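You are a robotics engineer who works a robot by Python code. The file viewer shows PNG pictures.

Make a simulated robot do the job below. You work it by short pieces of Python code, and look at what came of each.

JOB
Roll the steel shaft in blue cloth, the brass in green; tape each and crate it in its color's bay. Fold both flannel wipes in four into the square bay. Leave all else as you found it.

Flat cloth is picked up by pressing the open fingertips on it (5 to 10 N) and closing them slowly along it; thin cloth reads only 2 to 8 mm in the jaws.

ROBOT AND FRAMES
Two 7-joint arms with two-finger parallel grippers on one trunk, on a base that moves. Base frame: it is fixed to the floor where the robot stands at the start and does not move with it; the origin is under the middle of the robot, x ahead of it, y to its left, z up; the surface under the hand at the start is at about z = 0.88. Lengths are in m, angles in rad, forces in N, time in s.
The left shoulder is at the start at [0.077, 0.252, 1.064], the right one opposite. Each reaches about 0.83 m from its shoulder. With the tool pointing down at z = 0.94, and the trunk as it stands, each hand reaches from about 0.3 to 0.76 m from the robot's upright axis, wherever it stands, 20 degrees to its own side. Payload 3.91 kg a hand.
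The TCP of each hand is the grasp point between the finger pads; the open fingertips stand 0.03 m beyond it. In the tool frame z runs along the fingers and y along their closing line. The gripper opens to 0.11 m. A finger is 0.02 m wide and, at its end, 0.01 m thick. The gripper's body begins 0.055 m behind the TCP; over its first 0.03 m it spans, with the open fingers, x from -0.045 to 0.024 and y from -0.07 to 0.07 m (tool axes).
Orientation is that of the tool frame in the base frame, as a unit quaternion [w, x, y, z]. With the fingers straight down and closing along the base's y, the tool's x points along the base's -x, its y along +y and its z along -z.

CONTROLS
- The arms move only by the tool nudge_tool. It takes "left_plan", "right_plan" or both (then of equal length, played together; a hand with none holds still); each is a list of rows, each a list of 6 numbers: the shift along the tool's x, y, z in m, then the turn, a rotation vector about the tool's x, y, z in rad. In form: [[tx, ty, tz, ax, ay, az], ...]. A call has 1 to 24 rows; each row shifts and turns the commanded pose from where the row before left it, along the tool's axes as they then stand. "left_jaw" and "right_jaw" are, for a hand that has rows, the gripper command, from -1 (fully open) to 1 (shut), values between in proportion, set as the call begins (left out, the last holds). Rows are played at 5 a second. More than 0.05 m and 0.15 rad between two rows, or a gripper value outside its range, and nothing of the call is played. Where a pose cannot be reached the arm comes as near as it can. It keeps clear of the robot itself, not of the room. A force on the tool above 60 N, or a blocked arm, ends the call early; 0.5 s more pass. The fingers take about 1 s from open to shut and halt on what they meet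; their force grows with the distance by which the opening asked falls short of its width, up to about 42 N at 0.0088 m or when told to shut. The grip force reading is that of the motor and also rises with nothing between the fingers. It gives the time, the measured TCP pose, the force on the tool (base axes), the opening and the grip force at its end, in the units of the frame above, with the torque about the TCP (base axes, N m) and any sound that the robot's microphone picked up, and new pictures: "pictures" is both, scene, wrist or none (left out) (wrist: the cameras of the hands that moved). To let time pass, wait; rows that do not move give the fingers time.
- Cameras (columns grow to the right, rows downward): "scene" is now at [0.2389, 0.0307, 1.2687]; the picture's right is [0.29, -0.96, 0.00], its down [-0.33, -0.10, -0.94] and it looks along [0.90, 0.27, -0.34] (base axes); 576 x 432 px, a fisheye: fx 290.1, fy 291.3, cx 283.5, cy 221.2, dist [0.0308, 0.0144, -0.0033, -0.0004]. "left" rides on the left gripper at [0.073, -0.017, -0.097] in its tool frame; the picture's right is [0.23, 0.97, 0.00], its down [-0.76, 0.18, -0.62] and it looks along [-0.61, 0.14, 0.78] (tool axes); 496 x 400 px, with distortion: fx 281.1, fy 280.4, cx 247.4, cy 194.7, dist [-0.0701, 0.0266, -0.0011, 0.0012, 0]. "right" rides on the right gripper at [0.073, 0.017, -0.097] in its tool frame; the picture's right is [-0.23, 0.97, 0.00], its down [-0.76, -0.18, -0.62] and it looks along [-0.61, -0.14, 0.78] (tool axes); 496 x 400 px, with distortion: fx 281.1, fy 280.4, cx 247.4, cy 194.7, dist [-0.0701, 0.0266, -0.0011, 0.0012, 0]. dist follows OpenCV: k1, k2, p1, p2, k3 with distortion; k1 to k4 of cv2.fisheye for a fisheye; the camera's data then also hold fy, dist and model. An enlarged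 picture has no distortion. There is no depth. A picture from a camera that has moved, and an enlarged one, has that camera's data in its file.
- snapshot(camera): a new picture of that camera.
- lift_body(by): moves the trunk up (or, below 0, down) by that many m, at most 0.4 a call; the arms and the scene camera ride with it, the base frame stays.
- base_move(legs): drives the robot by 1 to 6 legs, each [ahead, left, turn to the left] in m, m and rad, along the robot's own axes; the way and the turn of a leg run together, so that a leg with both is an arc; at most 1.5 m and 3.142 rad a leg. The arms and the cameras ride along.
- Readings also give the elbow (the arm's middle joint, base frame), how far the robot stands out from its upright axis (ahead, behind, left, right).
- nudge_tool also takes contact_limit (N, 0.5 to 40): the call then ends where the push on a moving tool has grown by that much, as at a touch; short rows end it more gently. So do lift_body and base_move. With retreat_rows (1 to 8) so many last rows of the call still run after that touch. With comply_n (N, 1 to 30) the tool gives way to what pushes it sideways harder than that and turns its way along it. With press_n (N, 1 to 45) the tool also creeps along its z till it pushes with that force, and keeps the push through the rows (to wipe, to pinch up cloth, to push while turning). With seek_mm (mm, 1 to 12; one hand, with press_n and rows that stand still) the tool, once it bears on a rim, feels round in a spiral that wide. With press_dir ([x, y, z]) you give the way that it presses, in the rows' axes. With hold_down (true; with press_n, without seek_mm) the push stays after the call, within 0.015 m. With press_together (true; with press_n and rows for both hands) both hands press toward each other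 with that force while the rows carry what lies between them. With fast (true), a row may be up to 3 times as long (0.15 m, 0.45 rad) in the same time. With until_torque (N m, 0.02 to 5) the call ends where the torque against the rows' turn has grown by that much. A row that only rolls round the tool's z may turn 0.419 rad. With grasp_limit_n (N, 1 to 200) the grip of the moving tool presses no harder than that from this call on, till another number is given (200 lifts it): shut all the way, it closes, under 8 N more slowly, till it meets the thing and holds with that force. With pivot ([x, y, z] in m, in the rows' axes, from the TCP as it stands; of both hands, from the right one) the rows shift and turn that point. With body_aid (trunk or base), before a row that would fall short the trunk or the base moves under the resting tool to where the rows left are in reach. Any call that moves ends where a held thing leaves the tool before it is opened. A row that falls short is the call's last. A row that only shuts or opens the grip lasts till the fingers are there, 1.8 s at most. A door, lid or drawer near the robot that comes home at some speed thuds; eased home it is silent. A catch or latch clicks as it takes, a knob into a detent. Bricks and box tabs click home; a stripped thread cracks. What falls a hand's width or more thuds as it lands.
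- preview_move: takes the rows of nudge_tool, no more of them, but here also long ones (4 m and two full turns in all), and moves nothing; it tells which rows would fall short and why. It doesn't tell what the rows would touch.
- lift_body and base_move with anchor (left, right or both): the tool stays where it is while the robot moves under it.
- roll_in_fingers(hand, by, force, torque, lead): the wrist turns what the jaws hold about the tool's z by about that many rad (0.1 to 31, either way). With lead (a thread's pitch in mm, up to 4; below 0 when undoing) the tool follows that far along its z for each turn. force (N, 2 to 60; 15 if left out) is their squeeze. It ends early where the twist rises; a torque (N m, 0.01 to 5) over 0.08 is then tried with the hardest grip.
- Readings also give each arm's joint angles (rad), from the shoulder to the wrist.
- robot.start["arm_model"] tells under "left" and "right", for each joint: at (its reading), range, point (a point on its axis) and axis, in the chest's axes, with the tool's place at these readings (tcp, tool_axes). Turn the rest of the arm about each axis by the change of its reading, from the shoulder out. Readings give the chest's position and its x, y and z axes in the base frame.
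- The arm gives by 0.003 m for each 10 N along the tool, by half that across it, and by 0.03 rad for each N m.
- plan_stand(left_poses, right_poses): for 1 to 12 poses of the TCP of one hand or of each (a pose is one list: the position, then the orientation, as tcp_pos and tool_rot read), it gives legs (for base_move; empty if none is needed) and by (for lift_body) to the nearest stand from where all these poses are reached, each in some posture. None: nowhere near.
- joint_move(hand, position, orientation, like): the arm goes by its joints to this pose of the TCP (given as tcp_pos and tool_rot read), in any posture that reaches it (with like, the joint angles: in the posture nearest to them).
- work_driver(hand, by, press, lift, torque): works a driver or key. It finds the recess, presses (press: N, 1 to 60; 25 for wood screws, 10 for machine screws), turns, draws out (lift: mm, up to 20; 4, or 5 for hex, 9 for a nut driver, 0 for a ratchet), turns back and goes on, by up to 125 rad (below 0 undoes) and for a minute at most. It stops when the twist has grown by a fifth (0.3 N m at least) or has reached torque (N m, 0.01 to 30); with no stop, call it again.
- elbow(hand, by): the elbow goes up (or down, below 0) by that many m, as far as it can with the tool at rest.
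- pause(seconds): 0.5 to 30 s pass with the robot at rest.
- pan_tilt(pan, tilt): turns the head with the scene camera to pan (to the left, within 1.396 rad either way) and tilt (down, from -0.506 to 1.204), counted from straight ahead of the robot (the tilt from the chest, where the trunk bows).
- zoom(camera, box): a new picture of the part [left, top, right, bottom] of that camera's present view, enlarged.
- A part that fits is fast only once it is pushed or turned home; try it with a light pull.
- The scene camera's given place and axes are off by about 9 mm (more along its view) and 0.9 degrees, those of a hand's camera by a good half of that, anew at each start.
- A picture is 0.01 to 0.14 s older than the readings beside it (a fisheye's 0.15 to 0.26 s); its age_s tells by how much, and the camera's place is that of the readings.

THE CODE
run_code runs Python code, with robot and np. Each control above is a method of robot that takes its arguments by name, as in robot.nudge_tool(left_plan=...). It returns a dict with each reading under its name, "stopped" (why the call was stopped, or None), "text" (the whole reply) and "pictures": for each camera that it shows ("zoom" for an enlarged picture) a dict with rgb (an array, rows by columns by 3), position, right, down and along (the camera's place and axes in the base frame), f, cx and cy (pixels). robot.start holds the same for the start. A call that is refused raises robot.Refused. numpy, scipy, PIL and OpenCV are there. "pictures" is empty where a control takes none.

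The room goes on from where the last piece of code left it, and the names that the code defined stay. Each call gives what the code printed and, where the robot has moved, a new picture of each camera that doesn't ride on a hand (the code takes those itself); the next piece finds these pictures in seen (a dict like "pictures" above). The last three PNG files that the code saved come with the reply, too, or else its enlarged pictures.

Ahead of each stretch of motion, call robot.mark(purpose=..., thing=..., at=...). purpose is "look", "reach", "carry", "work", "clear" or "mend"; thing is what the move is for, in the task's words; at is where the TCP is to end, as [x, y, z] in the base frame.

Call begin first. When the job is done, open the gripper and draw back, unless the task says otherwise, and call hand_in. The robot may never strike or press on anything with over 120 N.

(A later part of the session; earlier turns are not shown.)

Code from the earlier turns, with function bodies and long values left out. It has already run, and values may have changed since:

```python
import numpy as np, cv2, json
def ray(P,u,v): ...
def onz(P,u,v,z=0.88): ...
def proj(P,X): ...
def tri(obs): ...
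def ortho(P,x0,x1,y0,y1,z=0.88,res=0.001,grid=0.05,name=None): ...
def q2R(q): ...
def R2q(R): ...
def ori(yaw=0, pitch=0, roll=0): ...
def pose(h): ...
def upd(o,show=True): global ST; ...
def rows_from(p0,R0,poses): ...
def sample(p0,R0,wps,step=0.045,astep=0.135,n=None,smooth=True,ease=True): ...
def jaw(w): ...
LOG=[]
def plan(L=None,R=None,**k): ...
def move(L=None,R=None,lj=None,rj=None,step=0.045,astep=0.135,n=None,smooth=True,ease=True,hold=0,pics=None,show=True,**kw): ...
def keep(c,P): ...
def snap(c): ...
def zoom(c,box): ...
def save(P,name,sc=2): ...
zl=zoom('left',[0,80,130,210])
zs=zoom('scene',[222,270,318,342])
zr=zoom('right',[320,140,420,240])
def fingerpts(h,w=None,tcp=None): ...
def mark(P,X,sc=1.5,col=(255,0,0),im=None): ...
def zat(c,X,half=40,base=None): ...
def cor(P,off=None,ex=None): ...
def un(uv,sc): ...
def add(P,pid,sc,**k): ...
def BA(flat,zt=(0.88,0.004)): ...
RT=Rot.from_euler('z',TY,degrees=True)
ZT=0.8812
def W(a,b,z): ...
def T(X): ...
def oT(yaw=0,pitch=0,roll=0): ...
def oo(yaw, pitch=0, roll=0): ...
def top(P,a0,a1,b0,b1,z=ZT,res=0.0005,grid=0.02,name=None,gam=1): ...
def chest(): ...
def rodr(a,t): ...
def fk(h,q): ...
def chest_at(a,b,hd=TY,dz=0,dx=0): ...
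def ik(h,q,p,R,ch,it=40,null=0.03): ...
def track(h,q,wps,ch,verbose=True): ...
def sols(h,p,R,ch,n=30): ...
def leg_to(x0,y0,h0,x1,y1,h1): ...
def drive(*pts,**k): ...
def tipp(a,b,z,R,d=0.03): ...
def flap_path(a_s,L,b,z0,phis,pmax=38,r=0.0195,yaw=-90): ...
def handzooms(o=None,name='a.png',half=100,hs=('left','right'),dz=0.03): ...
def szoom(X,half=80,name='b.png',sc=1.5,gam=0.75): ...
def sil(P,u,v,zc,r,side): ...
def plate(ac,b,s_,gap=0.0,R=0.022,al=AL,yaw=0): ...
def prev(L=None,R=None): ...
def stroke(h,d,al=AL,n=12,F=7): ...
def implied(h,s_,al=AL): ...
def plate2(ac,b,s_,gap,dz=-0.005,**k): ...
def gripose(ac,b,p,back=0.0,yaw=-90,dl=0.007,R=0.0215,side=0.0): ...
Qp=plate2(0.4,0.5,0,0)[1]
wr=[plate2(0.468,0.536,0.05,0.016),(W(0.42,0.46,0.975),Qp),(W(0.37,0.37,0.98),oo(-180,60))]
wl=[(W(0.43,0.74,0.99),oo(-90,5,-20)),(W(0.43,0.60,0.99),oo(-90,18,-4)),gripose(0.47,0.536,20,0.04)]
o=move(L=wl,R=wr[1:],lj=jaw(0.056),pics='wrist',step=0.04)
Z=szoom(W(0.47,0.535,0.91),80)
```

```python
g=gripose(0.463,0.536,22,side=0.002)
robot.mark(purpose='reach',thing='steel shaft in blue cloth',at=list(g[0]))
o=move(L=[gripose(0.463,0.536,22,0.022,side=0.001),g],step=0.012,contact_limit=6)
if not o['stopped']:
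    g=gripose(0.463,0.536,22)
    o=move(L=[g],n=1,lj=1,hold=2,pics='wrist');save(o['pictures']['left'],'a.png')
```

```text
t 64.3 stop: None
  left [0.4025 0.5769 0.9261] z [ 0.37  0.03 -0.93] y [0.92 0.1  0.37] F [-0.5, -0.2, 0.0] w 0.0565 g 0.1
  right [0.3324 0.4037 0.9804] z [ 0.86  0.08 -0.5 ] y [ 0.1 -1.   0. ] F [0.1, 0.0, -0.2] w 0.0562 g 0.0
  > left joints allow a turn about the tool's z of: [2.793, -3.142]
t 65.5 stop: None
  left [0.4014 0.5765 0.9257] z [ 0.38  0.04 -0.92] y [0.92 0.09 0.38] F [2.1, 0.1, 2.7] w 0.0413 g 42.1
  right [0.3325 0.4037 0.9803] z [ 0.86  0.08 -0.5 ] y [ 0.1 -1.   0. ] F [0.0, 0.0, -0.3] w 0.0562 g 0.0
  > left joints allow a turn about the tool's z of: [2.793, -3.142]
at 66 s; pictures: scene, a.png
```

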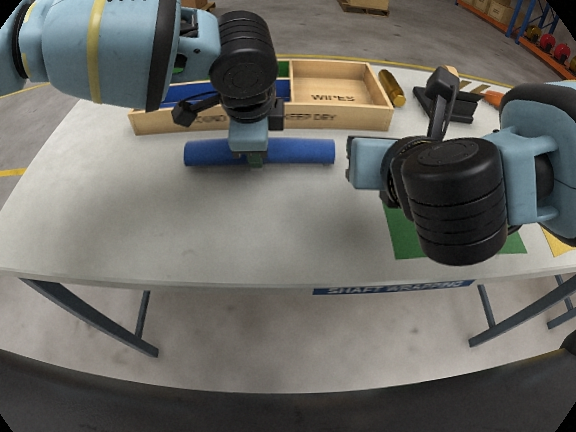

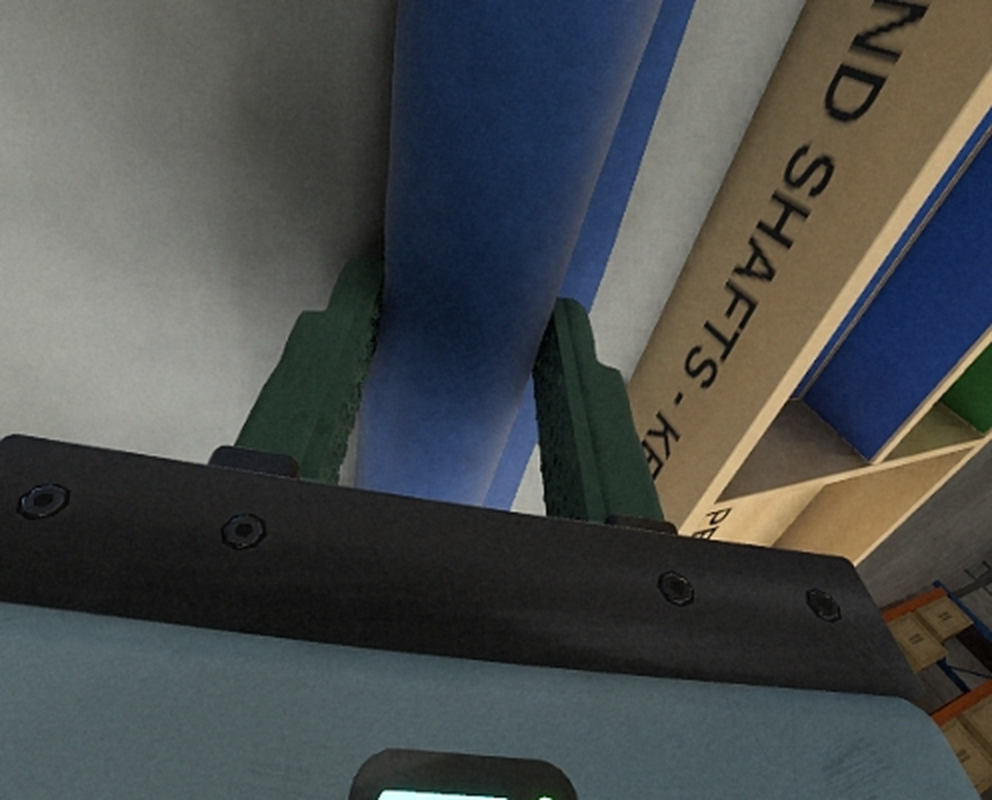

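```python
def up(w,dz): return (w[0]+[0,0,dz],w[1])
wl=[up(gripose(0.452,0.536,18),0.006),up(gripose(0.40,0.536,0),0.008),up(gripose(0.352,0.536,-22),0.005),up(gripose(0.345,0.536,-24),0.001)]
robot.mark(purpose='work',thing='steel shaft in blue cloth',at=list(wl[-1][0]))
if prev(L=wl):
    o=move(L=wl,step=0.02,astep=0.09,pics='wrist');save(o['pictures']['left'],'a.png');Z=szoom(W(0.36,0.535,0.91),90)
```

```text
every row is in reach
t 68.2 stop: None
  left [0.3021 0.568  0.9275] z [-0.41 -0.04 -0.91] y [ 0.91  0.09 -0.41] F [1.4, 0.8, -4.3] w 0.0413 g 41.5
  right [0.3331 0.4035 0.9797] z [ 0.86  0.08 -0.5 ] y [ 0.1 -1.   0. ] F [0.0, 0.2, -0.1] w 0.0562 g 0.1
  > left joints allow a turn about the tool's z of: [2.618, -3.84]
at 68 s; pictures: scene, a.png, b.png
```

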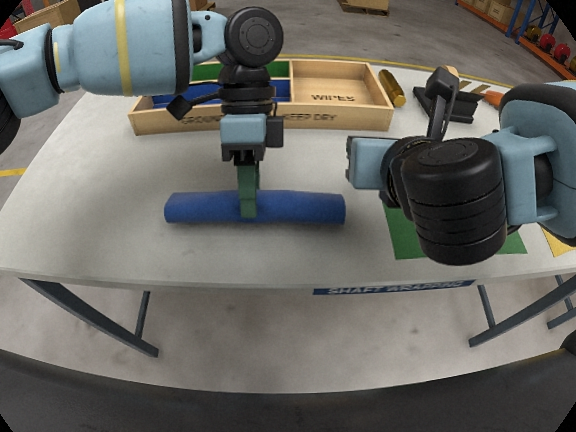

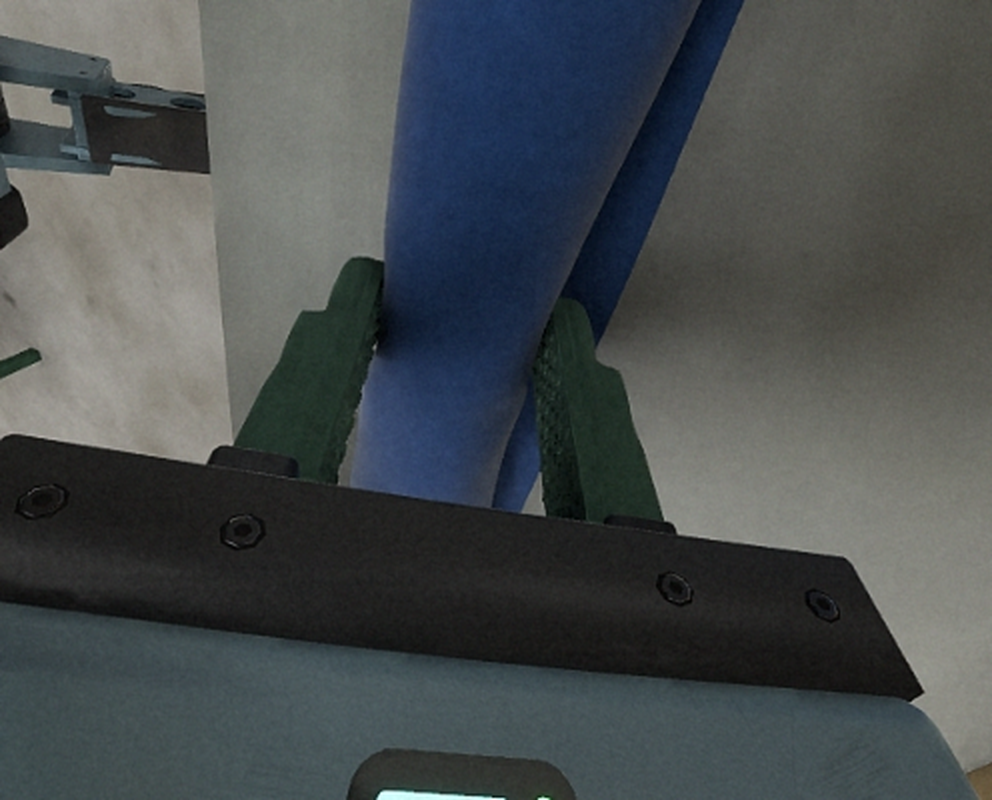

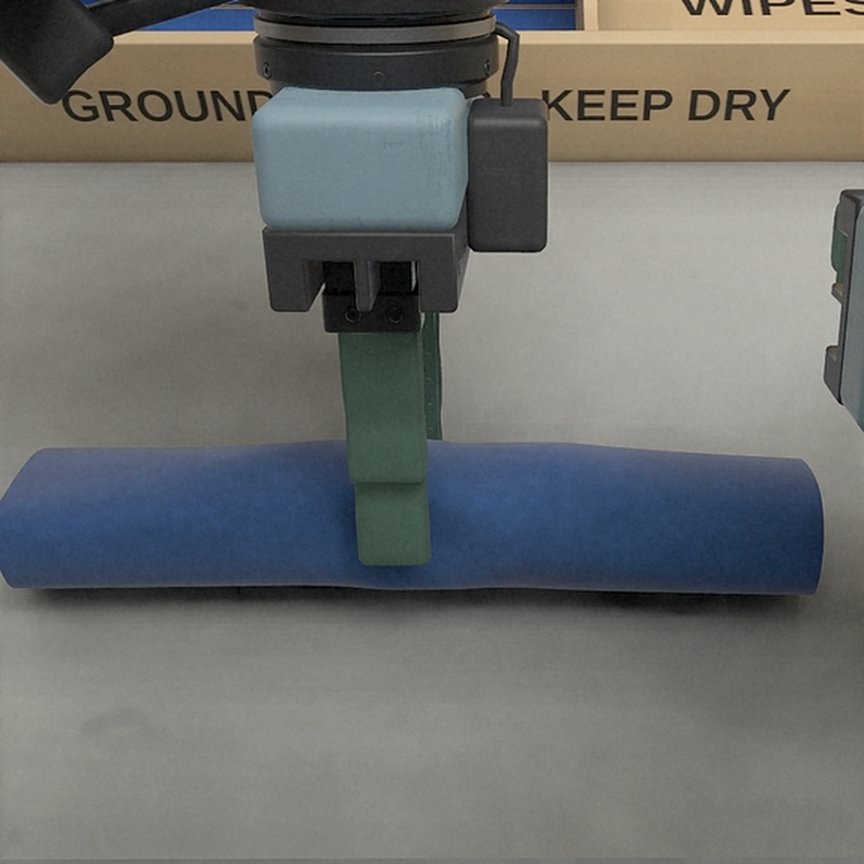

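```python
robot.mark(purpose='clear',thing='steel shaft in blue cloth',at=list(W(0.40,0.77,0.985)))
o=move(L=[up(gripose(0.345,0.536,-24),-0.0005)],n=1,hold=1,lj=jaw(0.053),show=False)
o=move(L=[gripose(0.345,0.536,-24,0.045)],step=0.025,pics='wrist')
top(o['pictures']['left'],0.28,0.44,0.44,0.66,z=ZT+0.0215,res=0.0003,grid=0.01,name='c.png');S=snap('scene');top(S,0.28,0.44,0.38,0.70,z=ZT+0.0215,res=0.0004,grid=0.01,name='b.png')
```

```text
t 70.0 stop: None
  left [0.3186 0.5692 0.9625] z [-0.41 -0.04 -0.91] y [ 0.91  0.09 -0.41] F [-0.2, -0.1, 0.2] w 0.0531 g 0.0
  right [0.3326 0.4034 0.9802] z [ 0.86  0.08 -0.5 ] y [ 0.1 -1.   0. ] F [-0.1, 0.0, 0.0] w 0.0562 g 0.1
  > left joints allow a turn about the tool's z of: [2.618, -3.84]
at 70 s; pictures: scene, c.png, b.png
```

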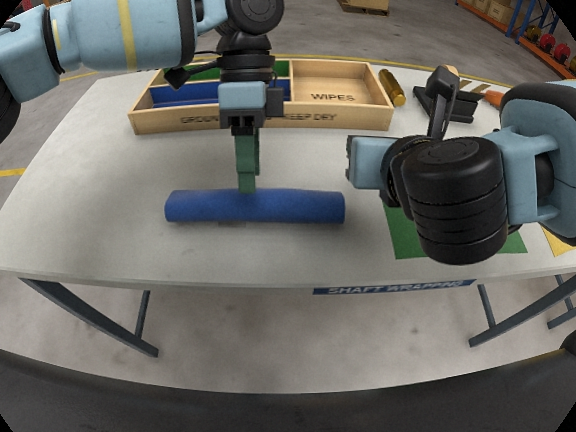

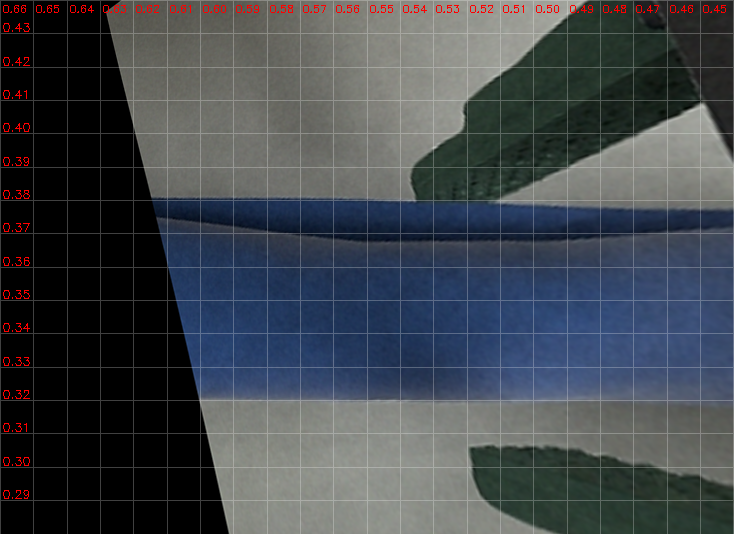

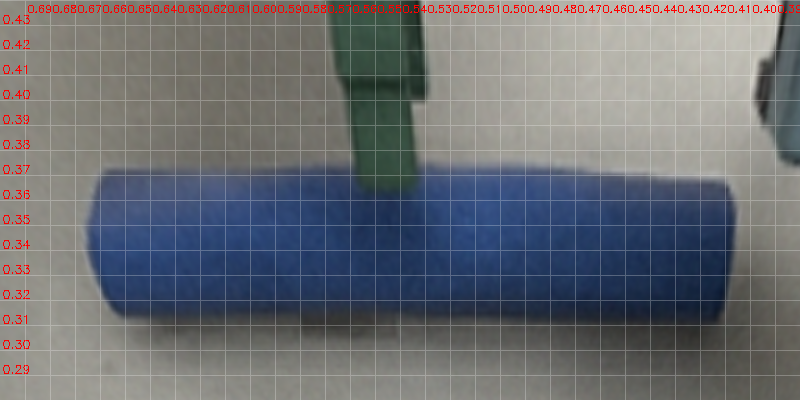

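```python
wl=[(W(0.39,0.62,0.985),oo(-90,-18,-5)),(W(0.40,0.75,0.975),oo(-90,0,-25)),(W(0.40,0.77,0.96),oo(-90,0,-35))]
wr=[(W(0.36,0.40,0.975),oo(-180,62)),(W(0.345,0.47,0.96),oo(-180,66)),plate2(0.344,0.536,0.003,0.007)]
if prev(L=wl,R=wr):
    robot.mark(purpose='reach',thing='steel shaft in blue cloth',at=list(wr[-1][0]))
    o=move(L=wl,R=wr,lj=jaw(0.09),step=0.04)
    robot.mark(purpose='work',thing='steel shaft in blue cloth',at=list(plate2(0.396,0.536,0.055,0)[0]))
    o=move(R=[plate2(0.344,0.536,0.003,-0.001)],n=2,ease=False,hold=2,press_n=7,press_dir=[-1,0,0]);implied('right',0.003)
    if o['right_wrist_force'][2]>4:
        o=stroke('right',0.052,n=10);implied('right',0.055)
    save(snap('right'),'b.png');Z=zat('left',W(0.39,0.63,0.9),90);save(Z,'a.png')
```

```text
every row is in reach
t 72.2 stop: None
  left [0.3234 0.8049 0.9598] z [ 0.06 -0.57 -0.82] y [1.  0.1 0. ] F [-0.4, -0.3, -0.1] w 0.0902 g 0.0
  right [0.2803 0.5664 0.9436] z [ 0.92  0.09 -0.38] y [ 0.09 -1.   -0.  ] F [0.0, 0.0, -0.1] w 0.0562 g 0.0
  > left joints allow a turn about the tool's z of: [2.094, -4.363]
  > right joints allow a turn about the tool's z of: [1.047, -1.047]
t 73.2 stop: None
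  left [0.3232 0.8048 0.9597] z [ 0.06 -0.57 -0.82] y [1.  0.1 0. ] F [-0.5, -0.3, 0.1] w 0.0902 g 0.0
  right [0.2772 0.565  0.9371] z [ 0.93  0.09 -0.36] y [ 0.09 -1.   -0.  ] F [1.9, 0.0, 10.1] w 0.0562 g 0.2
  > right joints allow a turn about the tool's z of: [1.047, -0.873]
implied roll centre a 0.3445 R 0.0191
t 75.7 stop: None
  left [0.3236 0.8049 0.9602] z [ 0.06 -0.57 -0.82] y [1.  0.1 0. ] F [-0.1, -0.2, 0.4] w 0.0902 g 0.0
  right [0.3759 0.5748 0.918 ] z [ 0.92  0.09 -0.37] y [ 0.1 -1.  -0. ] F [1.8, 0.6, 11.5] w 0.0562 g 0.1
  > right joints allow a turn about the tool's z of: [1.222, -1.222]
implied roll centre a 0.3952 R 0.0191
at 76 s; pictures: scene, b.png, a.png
```

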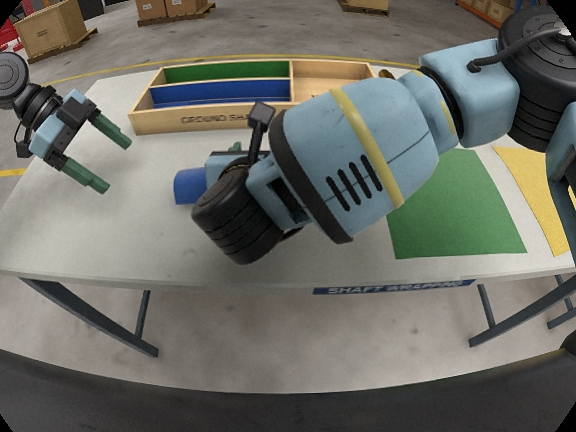

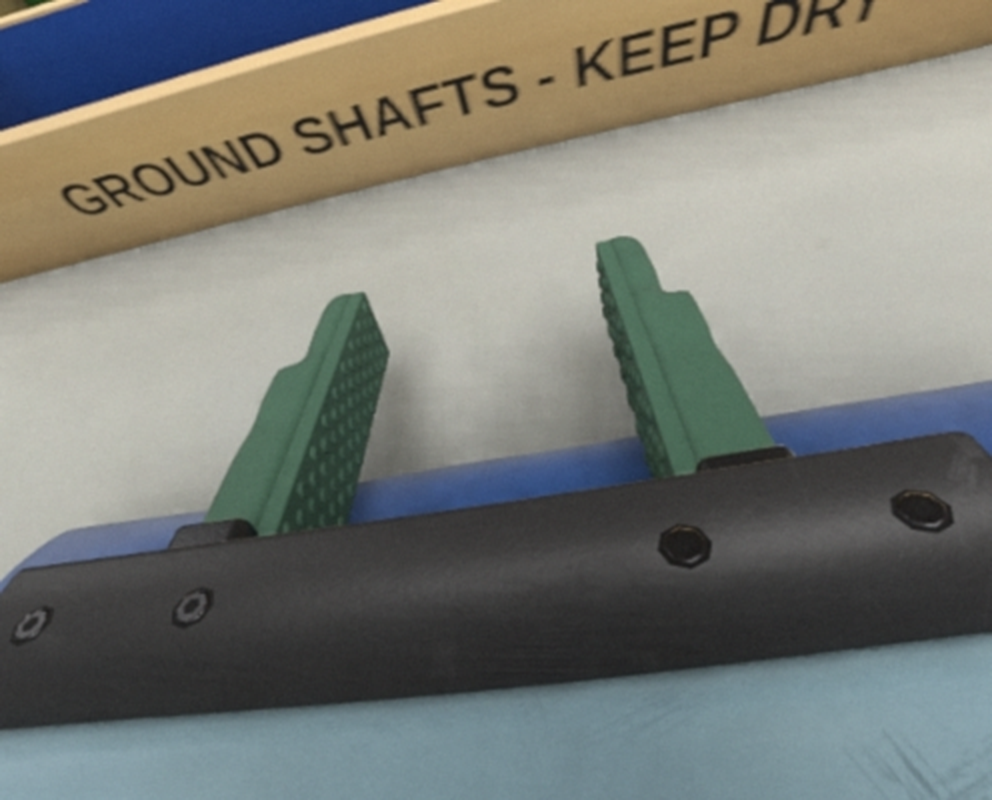

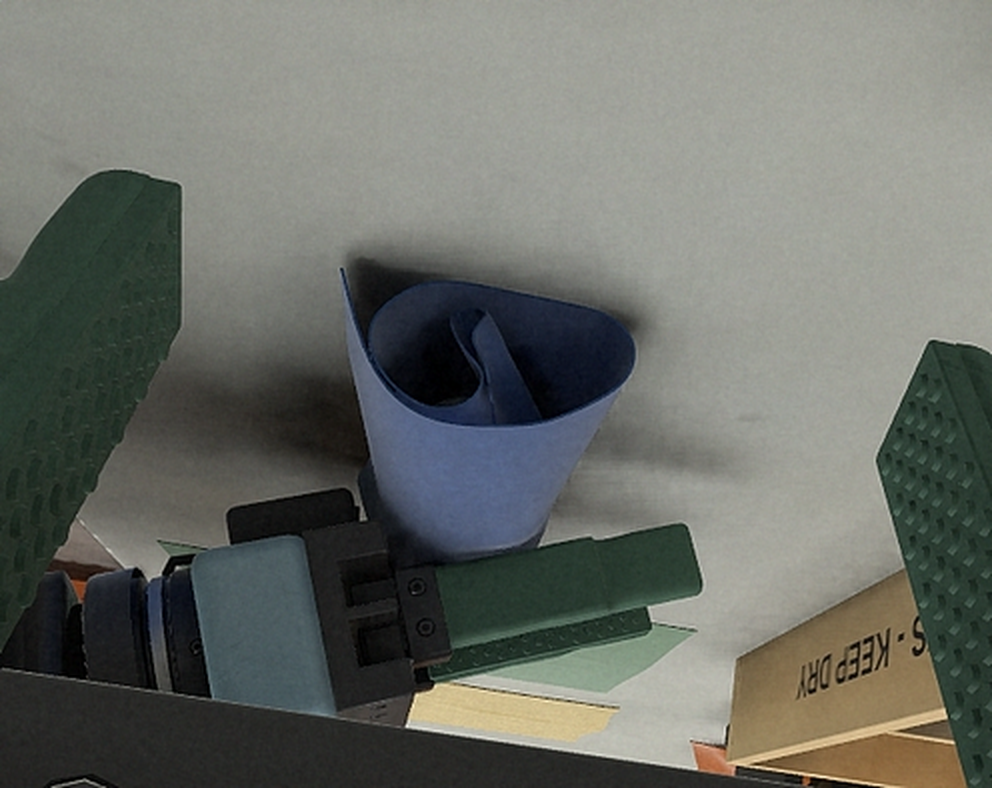

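```python
robot.mark(purpose='work',thing='steel shaft in blue cloth',at=list(plate2(0.428,0.536,0.04,0)[0]))
o=move(R=[plate2(0.394,0.536,0.052,0.010),plate2(0.394,0.536,0.028,0.012),plate2(0.393,0.536,0.005,0.006)],step=0.02,show=False)
Z=zat('left',W(0.39,0.63,0.9),90);save(Z,'a.png');B=snap('right');save(B,'b.png');top(B,0.34,0.46,0.42,0.66,z=ZT+0.0215,res=0.0003,grid=0.01,name='c.png')
```

```text
at 77 s; pictures: scene, a.png, b.png, c.png
```

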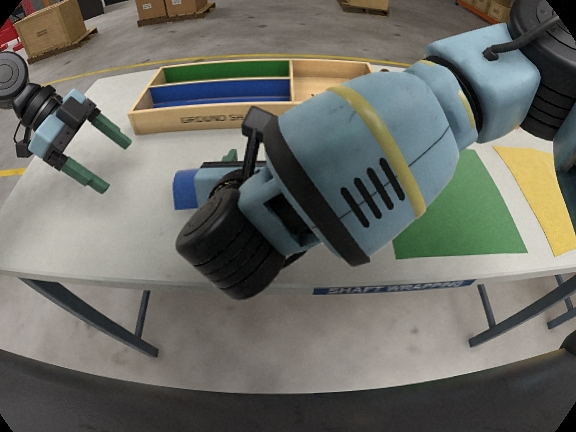

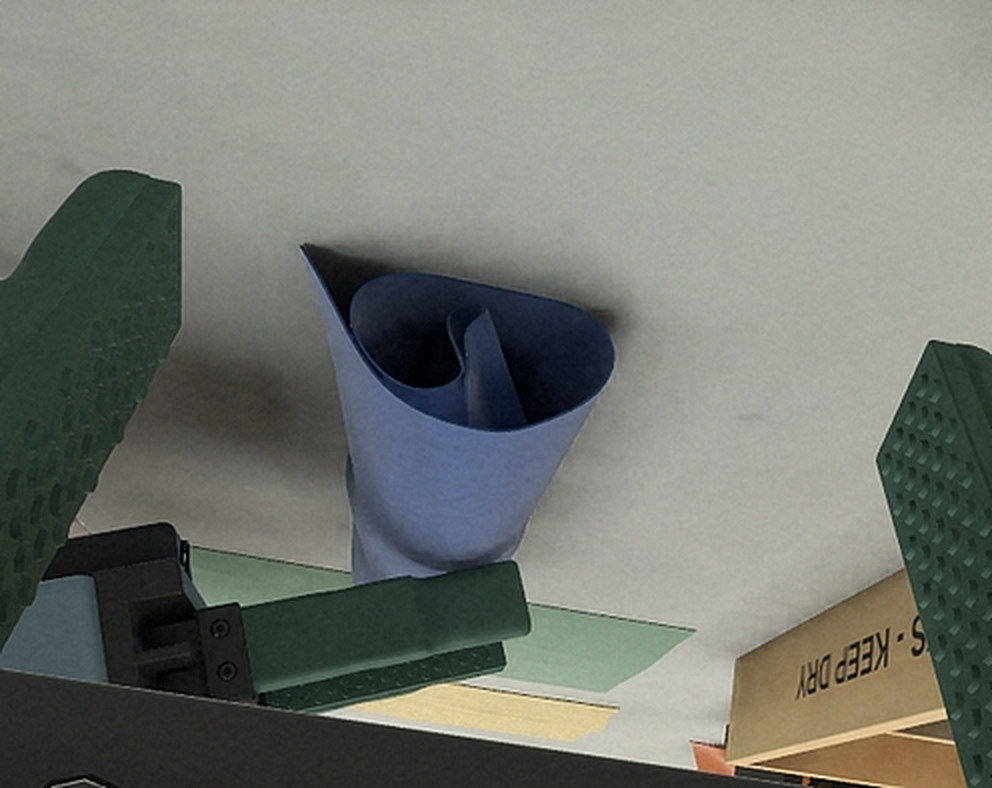

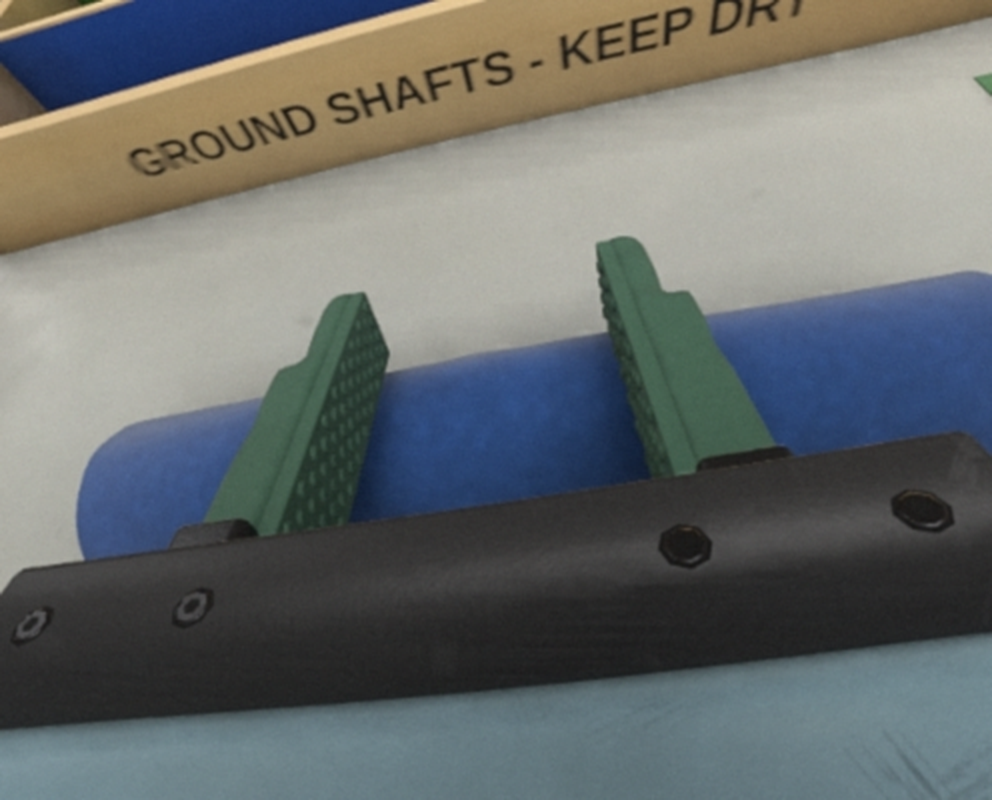

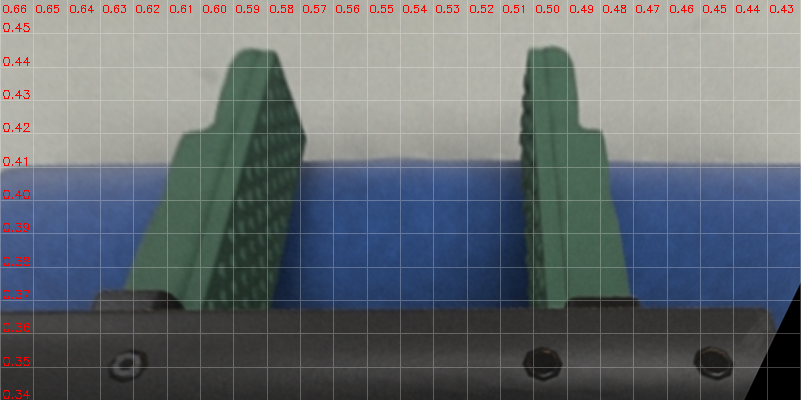

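```python
o=move(R=[plate2(0.387,0.536,0.004,0.0)],n=2,ease=False,hold=2,press_n=7,press_dir=[-1,0,0]);implied('right',0.004)
if o['right_wrist_force'][2]>4:
    o=stroke('right',0.044,n=9);implied('right',0.048)
Z=zat('left',W(0.42,0.63,0.9),90);save(Z,'a.png')
```

```text
t 78.1 stop: None
  left [0.3237 0.8048 0.9599] z [ 0.06 -0.57 -0.82] y [1.  0.1 0. ] F [-0.6, -0.3, -0.2] w 0.0902 g 0.0
  right [0.3211 0.5689 0.936 ] z [ 0.93  0.09 -0.36] y [ 0.1 -1.  -0. ] F [2.6, -0.1, 7.1] w 0.0562 g 0.1
  > right joints allow a turn about the tool's z of: [1.222, -1.222]
implied roll centre a 0.3877 R 0.0187
t 80.3 stop: None
  left [0.3237 0.8049 0.9601] z [ 0.06 -0.57 -0.82] y [1.  0.1 0. ] F [-0.2, -0.2, -0.3] w 0.0902 g 0.0
  right [0.404  0.5779 0.9198] z [ 0.92  0.09 -0.37] y [ 0.1  -1.    0.01] F [2.2, 1.7, 12.3] w 0.0562 g 0.0
  > right joints allow a turn about the tool's z of: [1.222, -1.222]
implied roll centre a 0.4301 R 0.0187
at 80 s; pictures: scene, a.png
```

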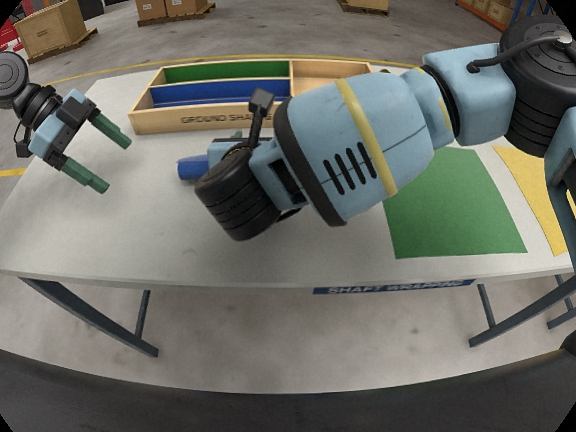

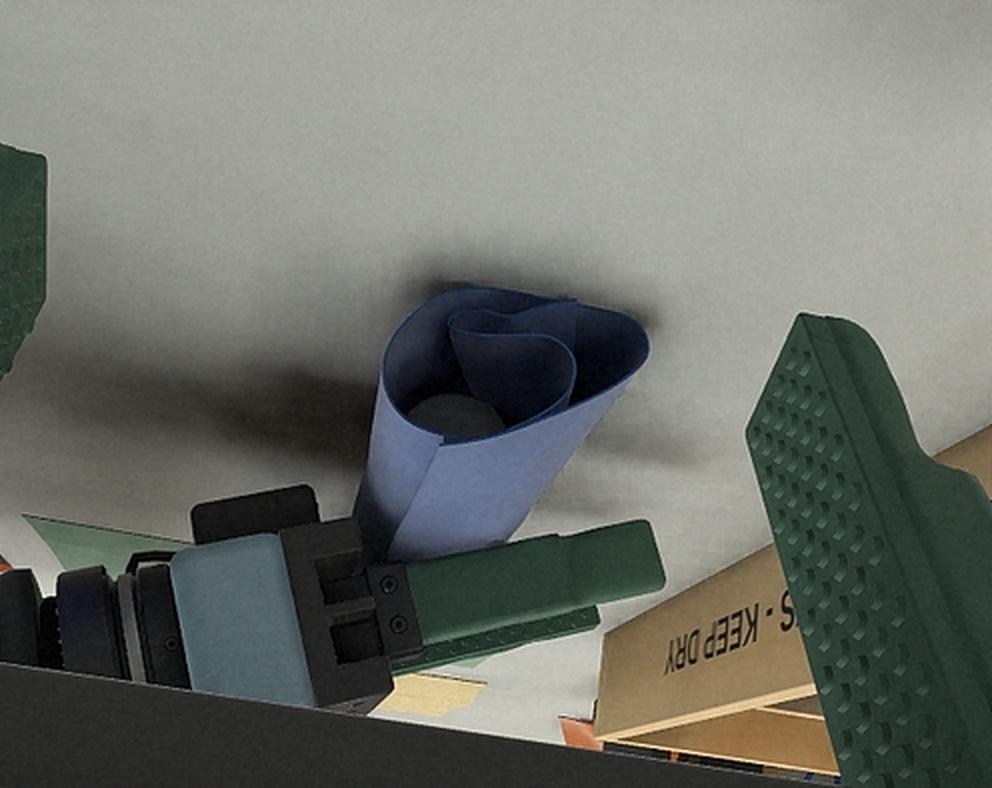

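```python
robot.mark(purpose='clear',thing='steel shaft in blue cloth',at=list(W(0.44,0.36,1.0)))
o=move(R=[plate2(0.43,0.536,0.048,0.006),plate2(0.43,0.53,0.04,0.025),(W(0.44,0.45,0.99),oo(-160,55)),(W(0.44,0.36,1.0),oo(-130,45))],step=0.03)
Z=zat('left',W(0.42,0.63,0.9),90);save(Z,'a.png');Z=szoom(W(0.43,0.535,0.91),85);top(Z,0.36,0.52,0.38,0.70,z=ZT+0.0215,res=0.0003,grid=0.01,name='c.png',gam=0.7)
```

```text
t 82.8 stop: None
  left [0.324 0.805 0.96 ] z [ 0.06 -0.57 -0.82] y [1.  0.1 0. ] F [-0.3, -0.5, 0.0] w 0.0902 g 0.1
  right [0.4034 0.3994 0.9926] z [ 0.7   0.07 -0.71] y [ 0.6  -0.59  0.53] F [0.2, -0.1, 0.0] w 0.0562 g 0.1
  > right joints allow a turn about the tool's z of: [2.967, -3.84]
at 83 s; pictures: scene, a.png, b.png, c.png
```

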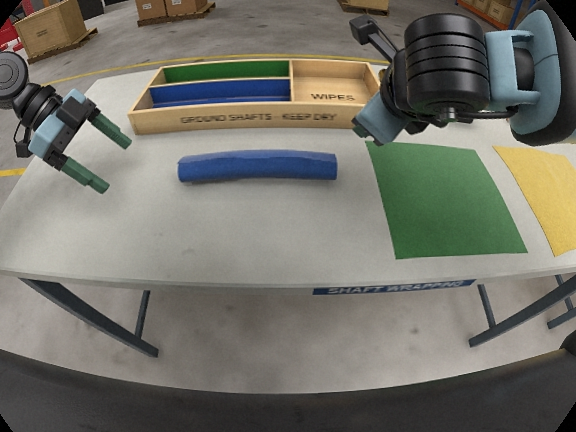

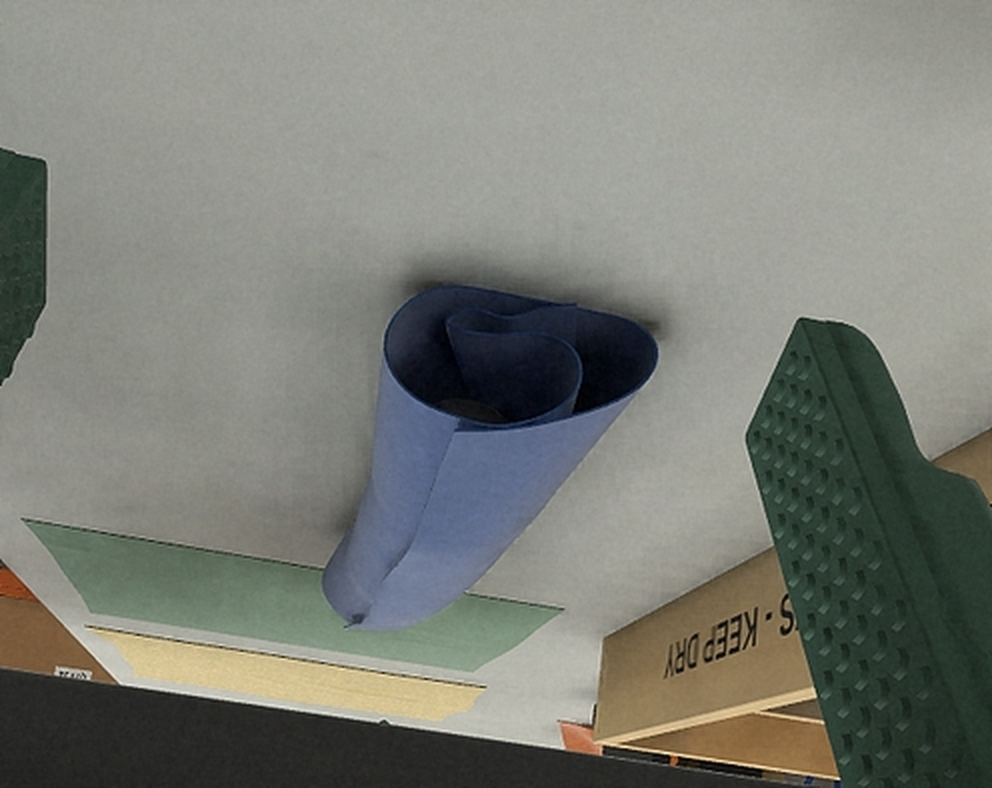

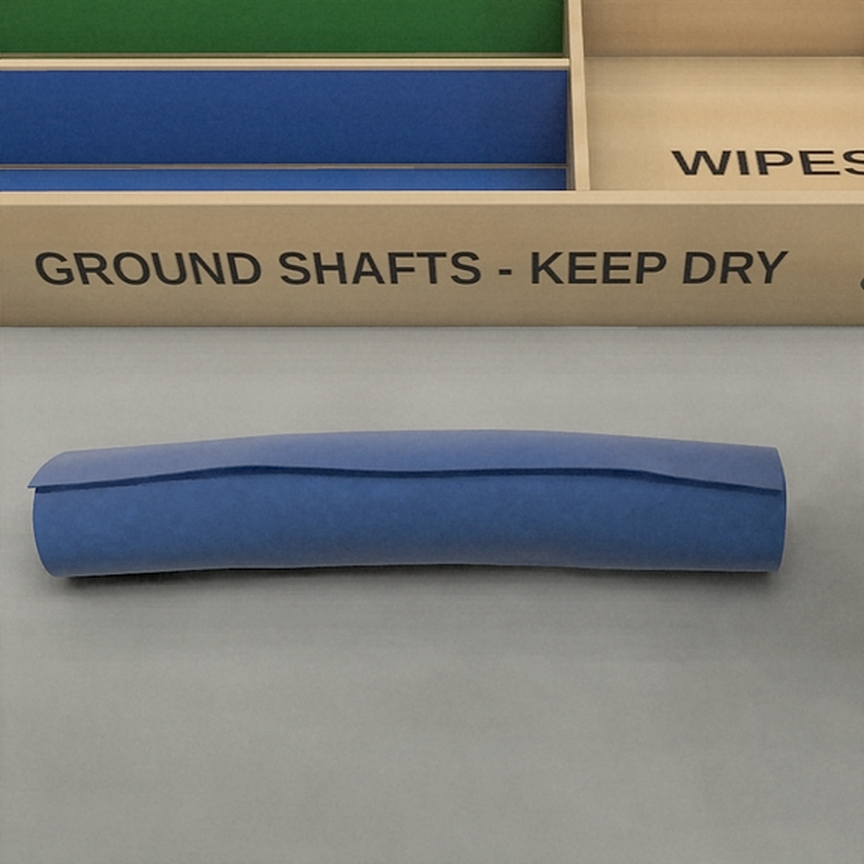

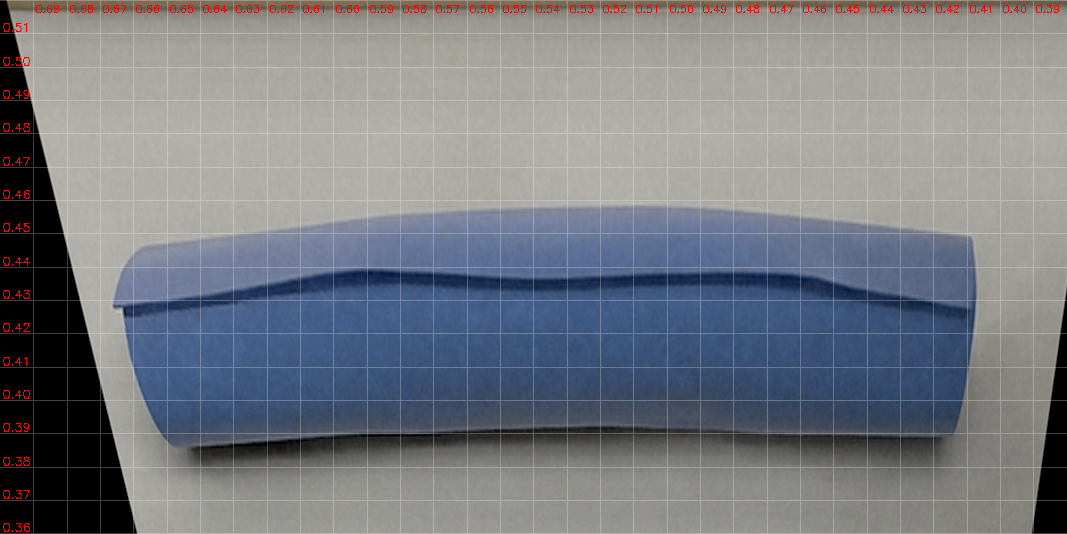

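```python
def onb(P,u,v,b):
    p,d=ray(cor(P),u,v);p=T(p);d=T(d);return p+d*(b-p[1])/d[1]
for nm,P,uv,b in(('T1 top L',zl,(110,192),0.0914),('T1 low L',zl,(288,247),0.0914),('T1 top R',zl,(8,181),0.0676),('T1 mid R',zl,(110,219),0.0676),('T1 low R',zl,(190,238),0.0676),('T2 top L',zl,(320,214),0.141),('T2 low L',zl,(460,267),0.141),('T2 mid L',zl,(400,246),0.141),
                  ('T2 top R',zs,(255,402),0.1169),('T2 lip R',zs,(311,474),0.1169),('T2 top L',zs,(124,387),0.141),('T2 lip L',zs,(192,460),0.141),('lip top L',zs,(80,450),0.154),('lip low L',zs,(128,516),0.154)):
    print(nm,onb(P,*un(uv,1.5),b))
print('lip R top',T(tri([(cor(zl),*un((76,215),1.5)),(cor(zs),*un((686,525),1.5)),(cor(zr),*un((238,330),1.5))])[0]))
print('lip R low',T(tri([(cor(zl),*un((162,211),1.5)),(cor(zs),*un((697,586),1.5)),(cor(zr),*un((217,315),1.5))])[0]))
print('block R',T(tri([(cor(zs),*un((603,292),1.5)),(cor(zr),*un((362,494),1.5))])[0]),T(tri([(cor(zs),*un((570,390),1.5)),(cor(zr),*un((355,405),1.5))])[0]))
print('roll top',onb(zs,*un((440,155),1.5),0.117))
B=snap('right');save(B,'a.png')
Sx=[P for P in LOG if P['cam']=='scene' and abs(P['head'][0])<0.01][0]
save(Sx['rgb'][50:140,400:510],'b.png',8)
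```

```text
T1 top L [0.5805 0.0914 1.0069]
T1 low L [0.6222 0.0914 0.953 ]
T1 top R [0.5808 0.0676 1.0068]
T1 mid R [0.6021 0.0676 0.9829]
T1 low R [0.6195 0.0676 0.9587]
T2 top L [0.5802 0.141  1.0065]
T2 low L [0.6231 0.141  0.952 ]
T2 mid L [0.603  0.141  0.9783]
T2 top R [0.5806 0.1169 1.004 ]
T2 lip R [0.6097 0.1169 0.967 ]
T2 top L [0.5807 0.141  1.0037]
T2 lip L [0.6106 0.141  0.9659]
lip top L [0.5889 0.154  0.9824]
lip low L [0.6084 0.154  0.9527]
lip R top [0.6095 0.0457 0.9666]
lip R low [0.6237 0.0459 0.9398]
block R [0.6834 0.0752 0.9652] [0.6411 0.0738 0.9702]
roll top [0.713  0.117  0.9762]
at 83 s; pictures: a.png, b.png
```

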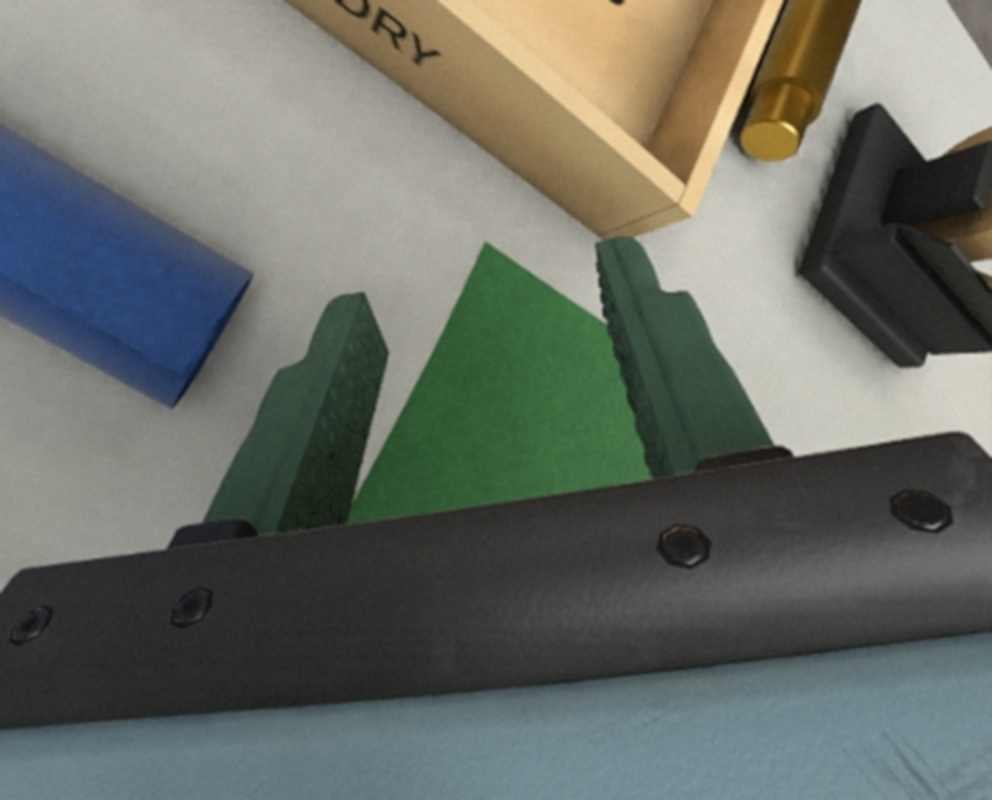

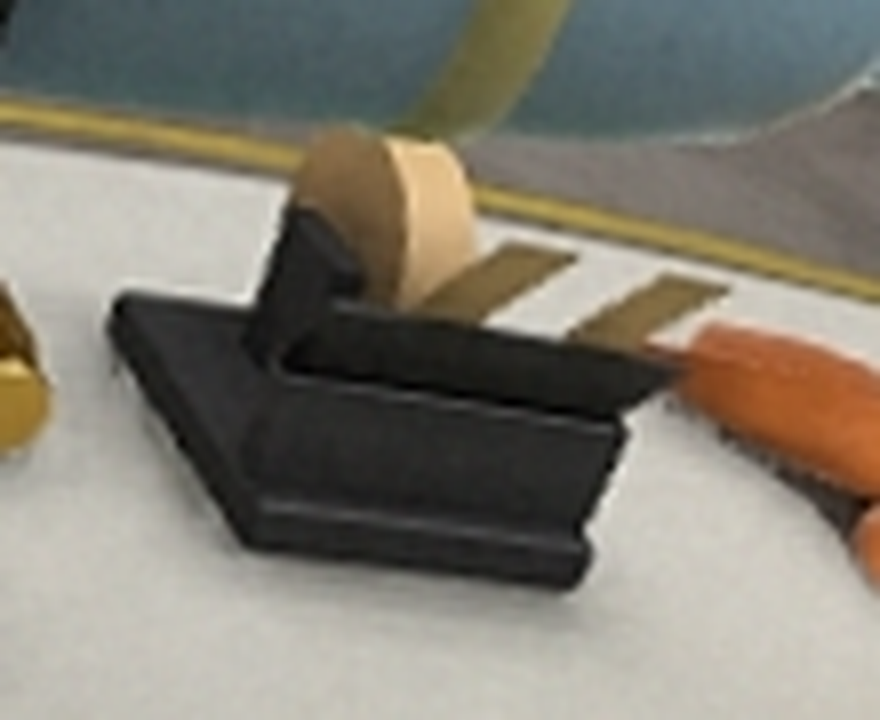

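```python
def tapegrip(b,depth,p=38,top_=(0.5805,1.005)):
    Q=oo(-90,p);z=Q.apply([0,0,1]);return (W(top_[0],b,top_[1])+(depth-0.03)*z,Q)
wr=[(W(0.48,0.25,1.04),oo(-105,40)),tapegrip(0.129,-0.012)]
if prev(R=wr):
    robot.mark(purpose='reach',thing='tape strip',at=list(tapegrip(0.129,0.013)[0]))
    o=move(R=wr,rj=jaw(0.025),pics='wrist',step=0.04)
    B=o['pictures']['right'];save(B,'a.png');Zt=zat('right',W(0.595,0.129,0.985),70,B)
    pts=[W(0.5805,0.141,1.005),W(0.5805,0.117,1.005),W(0.610,0.141,0.967),W(0.610,0.117,0.967),W(0.622,0.141,0.953)]
    save(mark(cor(Zt),np.vstack([pts,fingerpts('right')]),2),'b.png',1)
```

```text
every row is in reach
t 84.9 stop: None
  left [0.3239 0.8049 0.9597] z [ 0.06 -0.57 -0.82] y [1.  0.1 0. ] F [-0.3, -0.1, 0.2] w 0.0902 g 0.0
  right [0.5387 0.1807 1.0388] z [ 0.62  0.06 -0.79] y [0.78 0.07 0.62] F [-0.4, 0.4, 0.3] w 0.0253 g 0.0
  > right joints allow a turn about the tool's z of: [4.014, -1.92]
at 85 s; pictures: scene, a.png, b.png
```

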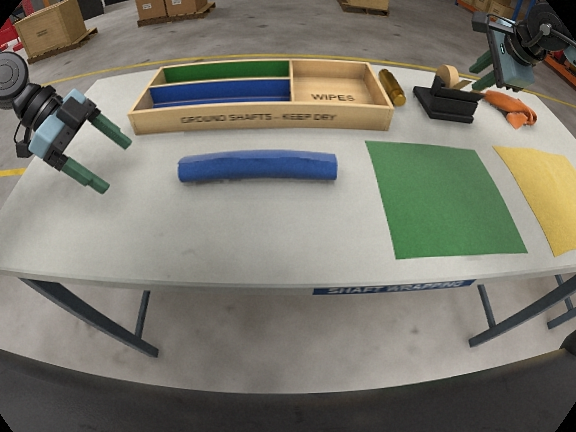

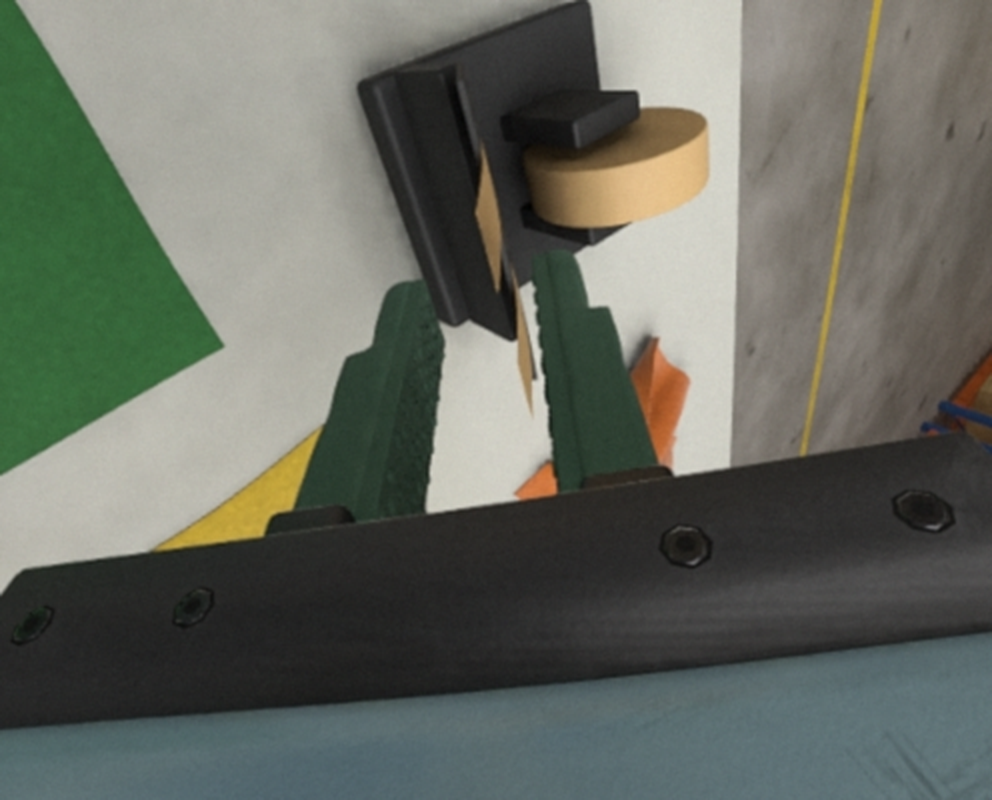

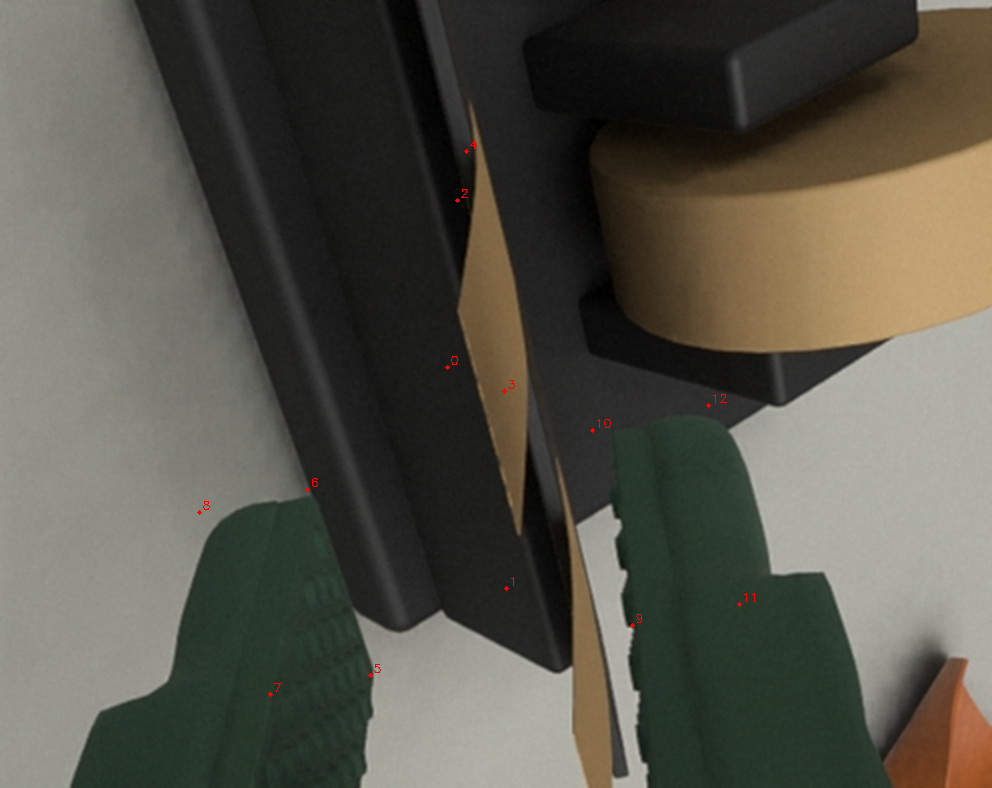

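```python
Zt0=Zt
g=tapegrip(0.134,0.013,top_=(0.582,1.0055))
o=move(R=[g],step=0.012,pics='wrist')
B=o['pictures']['right'];Zt=zat('right',W(0.595,0.134,0.985),70,B)
pts=[W(0.582,0.146,1.0055),W(0.582,0.122,1.0055),W(0.611,0.146,0.967),W(0.611,0.122,0.967),W(0.623,0.146,0.953)]
save(mark(cor(Zt),np.vstack([pts,fingerpts('right')]),2),'b.png',1);Z=szoom(W(0.59,0.13,0.99),36,name='a.png')
```

```text
t 85.9 stop: None
  left [0.3239 0.8049 0.9598] z [ 0.06 -0.57 -0.82] y [1.  0.1 0. ] F [-0.6, -0.3, 0.3] w 0.0902 g 0.0
  right [0.5562 0.1887 1.019 ] z [ 0.62  0.06 -0.79] y [0.78 0.08 0.62] F [-0.3, 0.4, -0.3] w 0.0253 g 0.1
  > right joints allow a turn about the tool's z of: [4.014, -1.92]
at 86 s; pictures: scene, b.png, a.png
```

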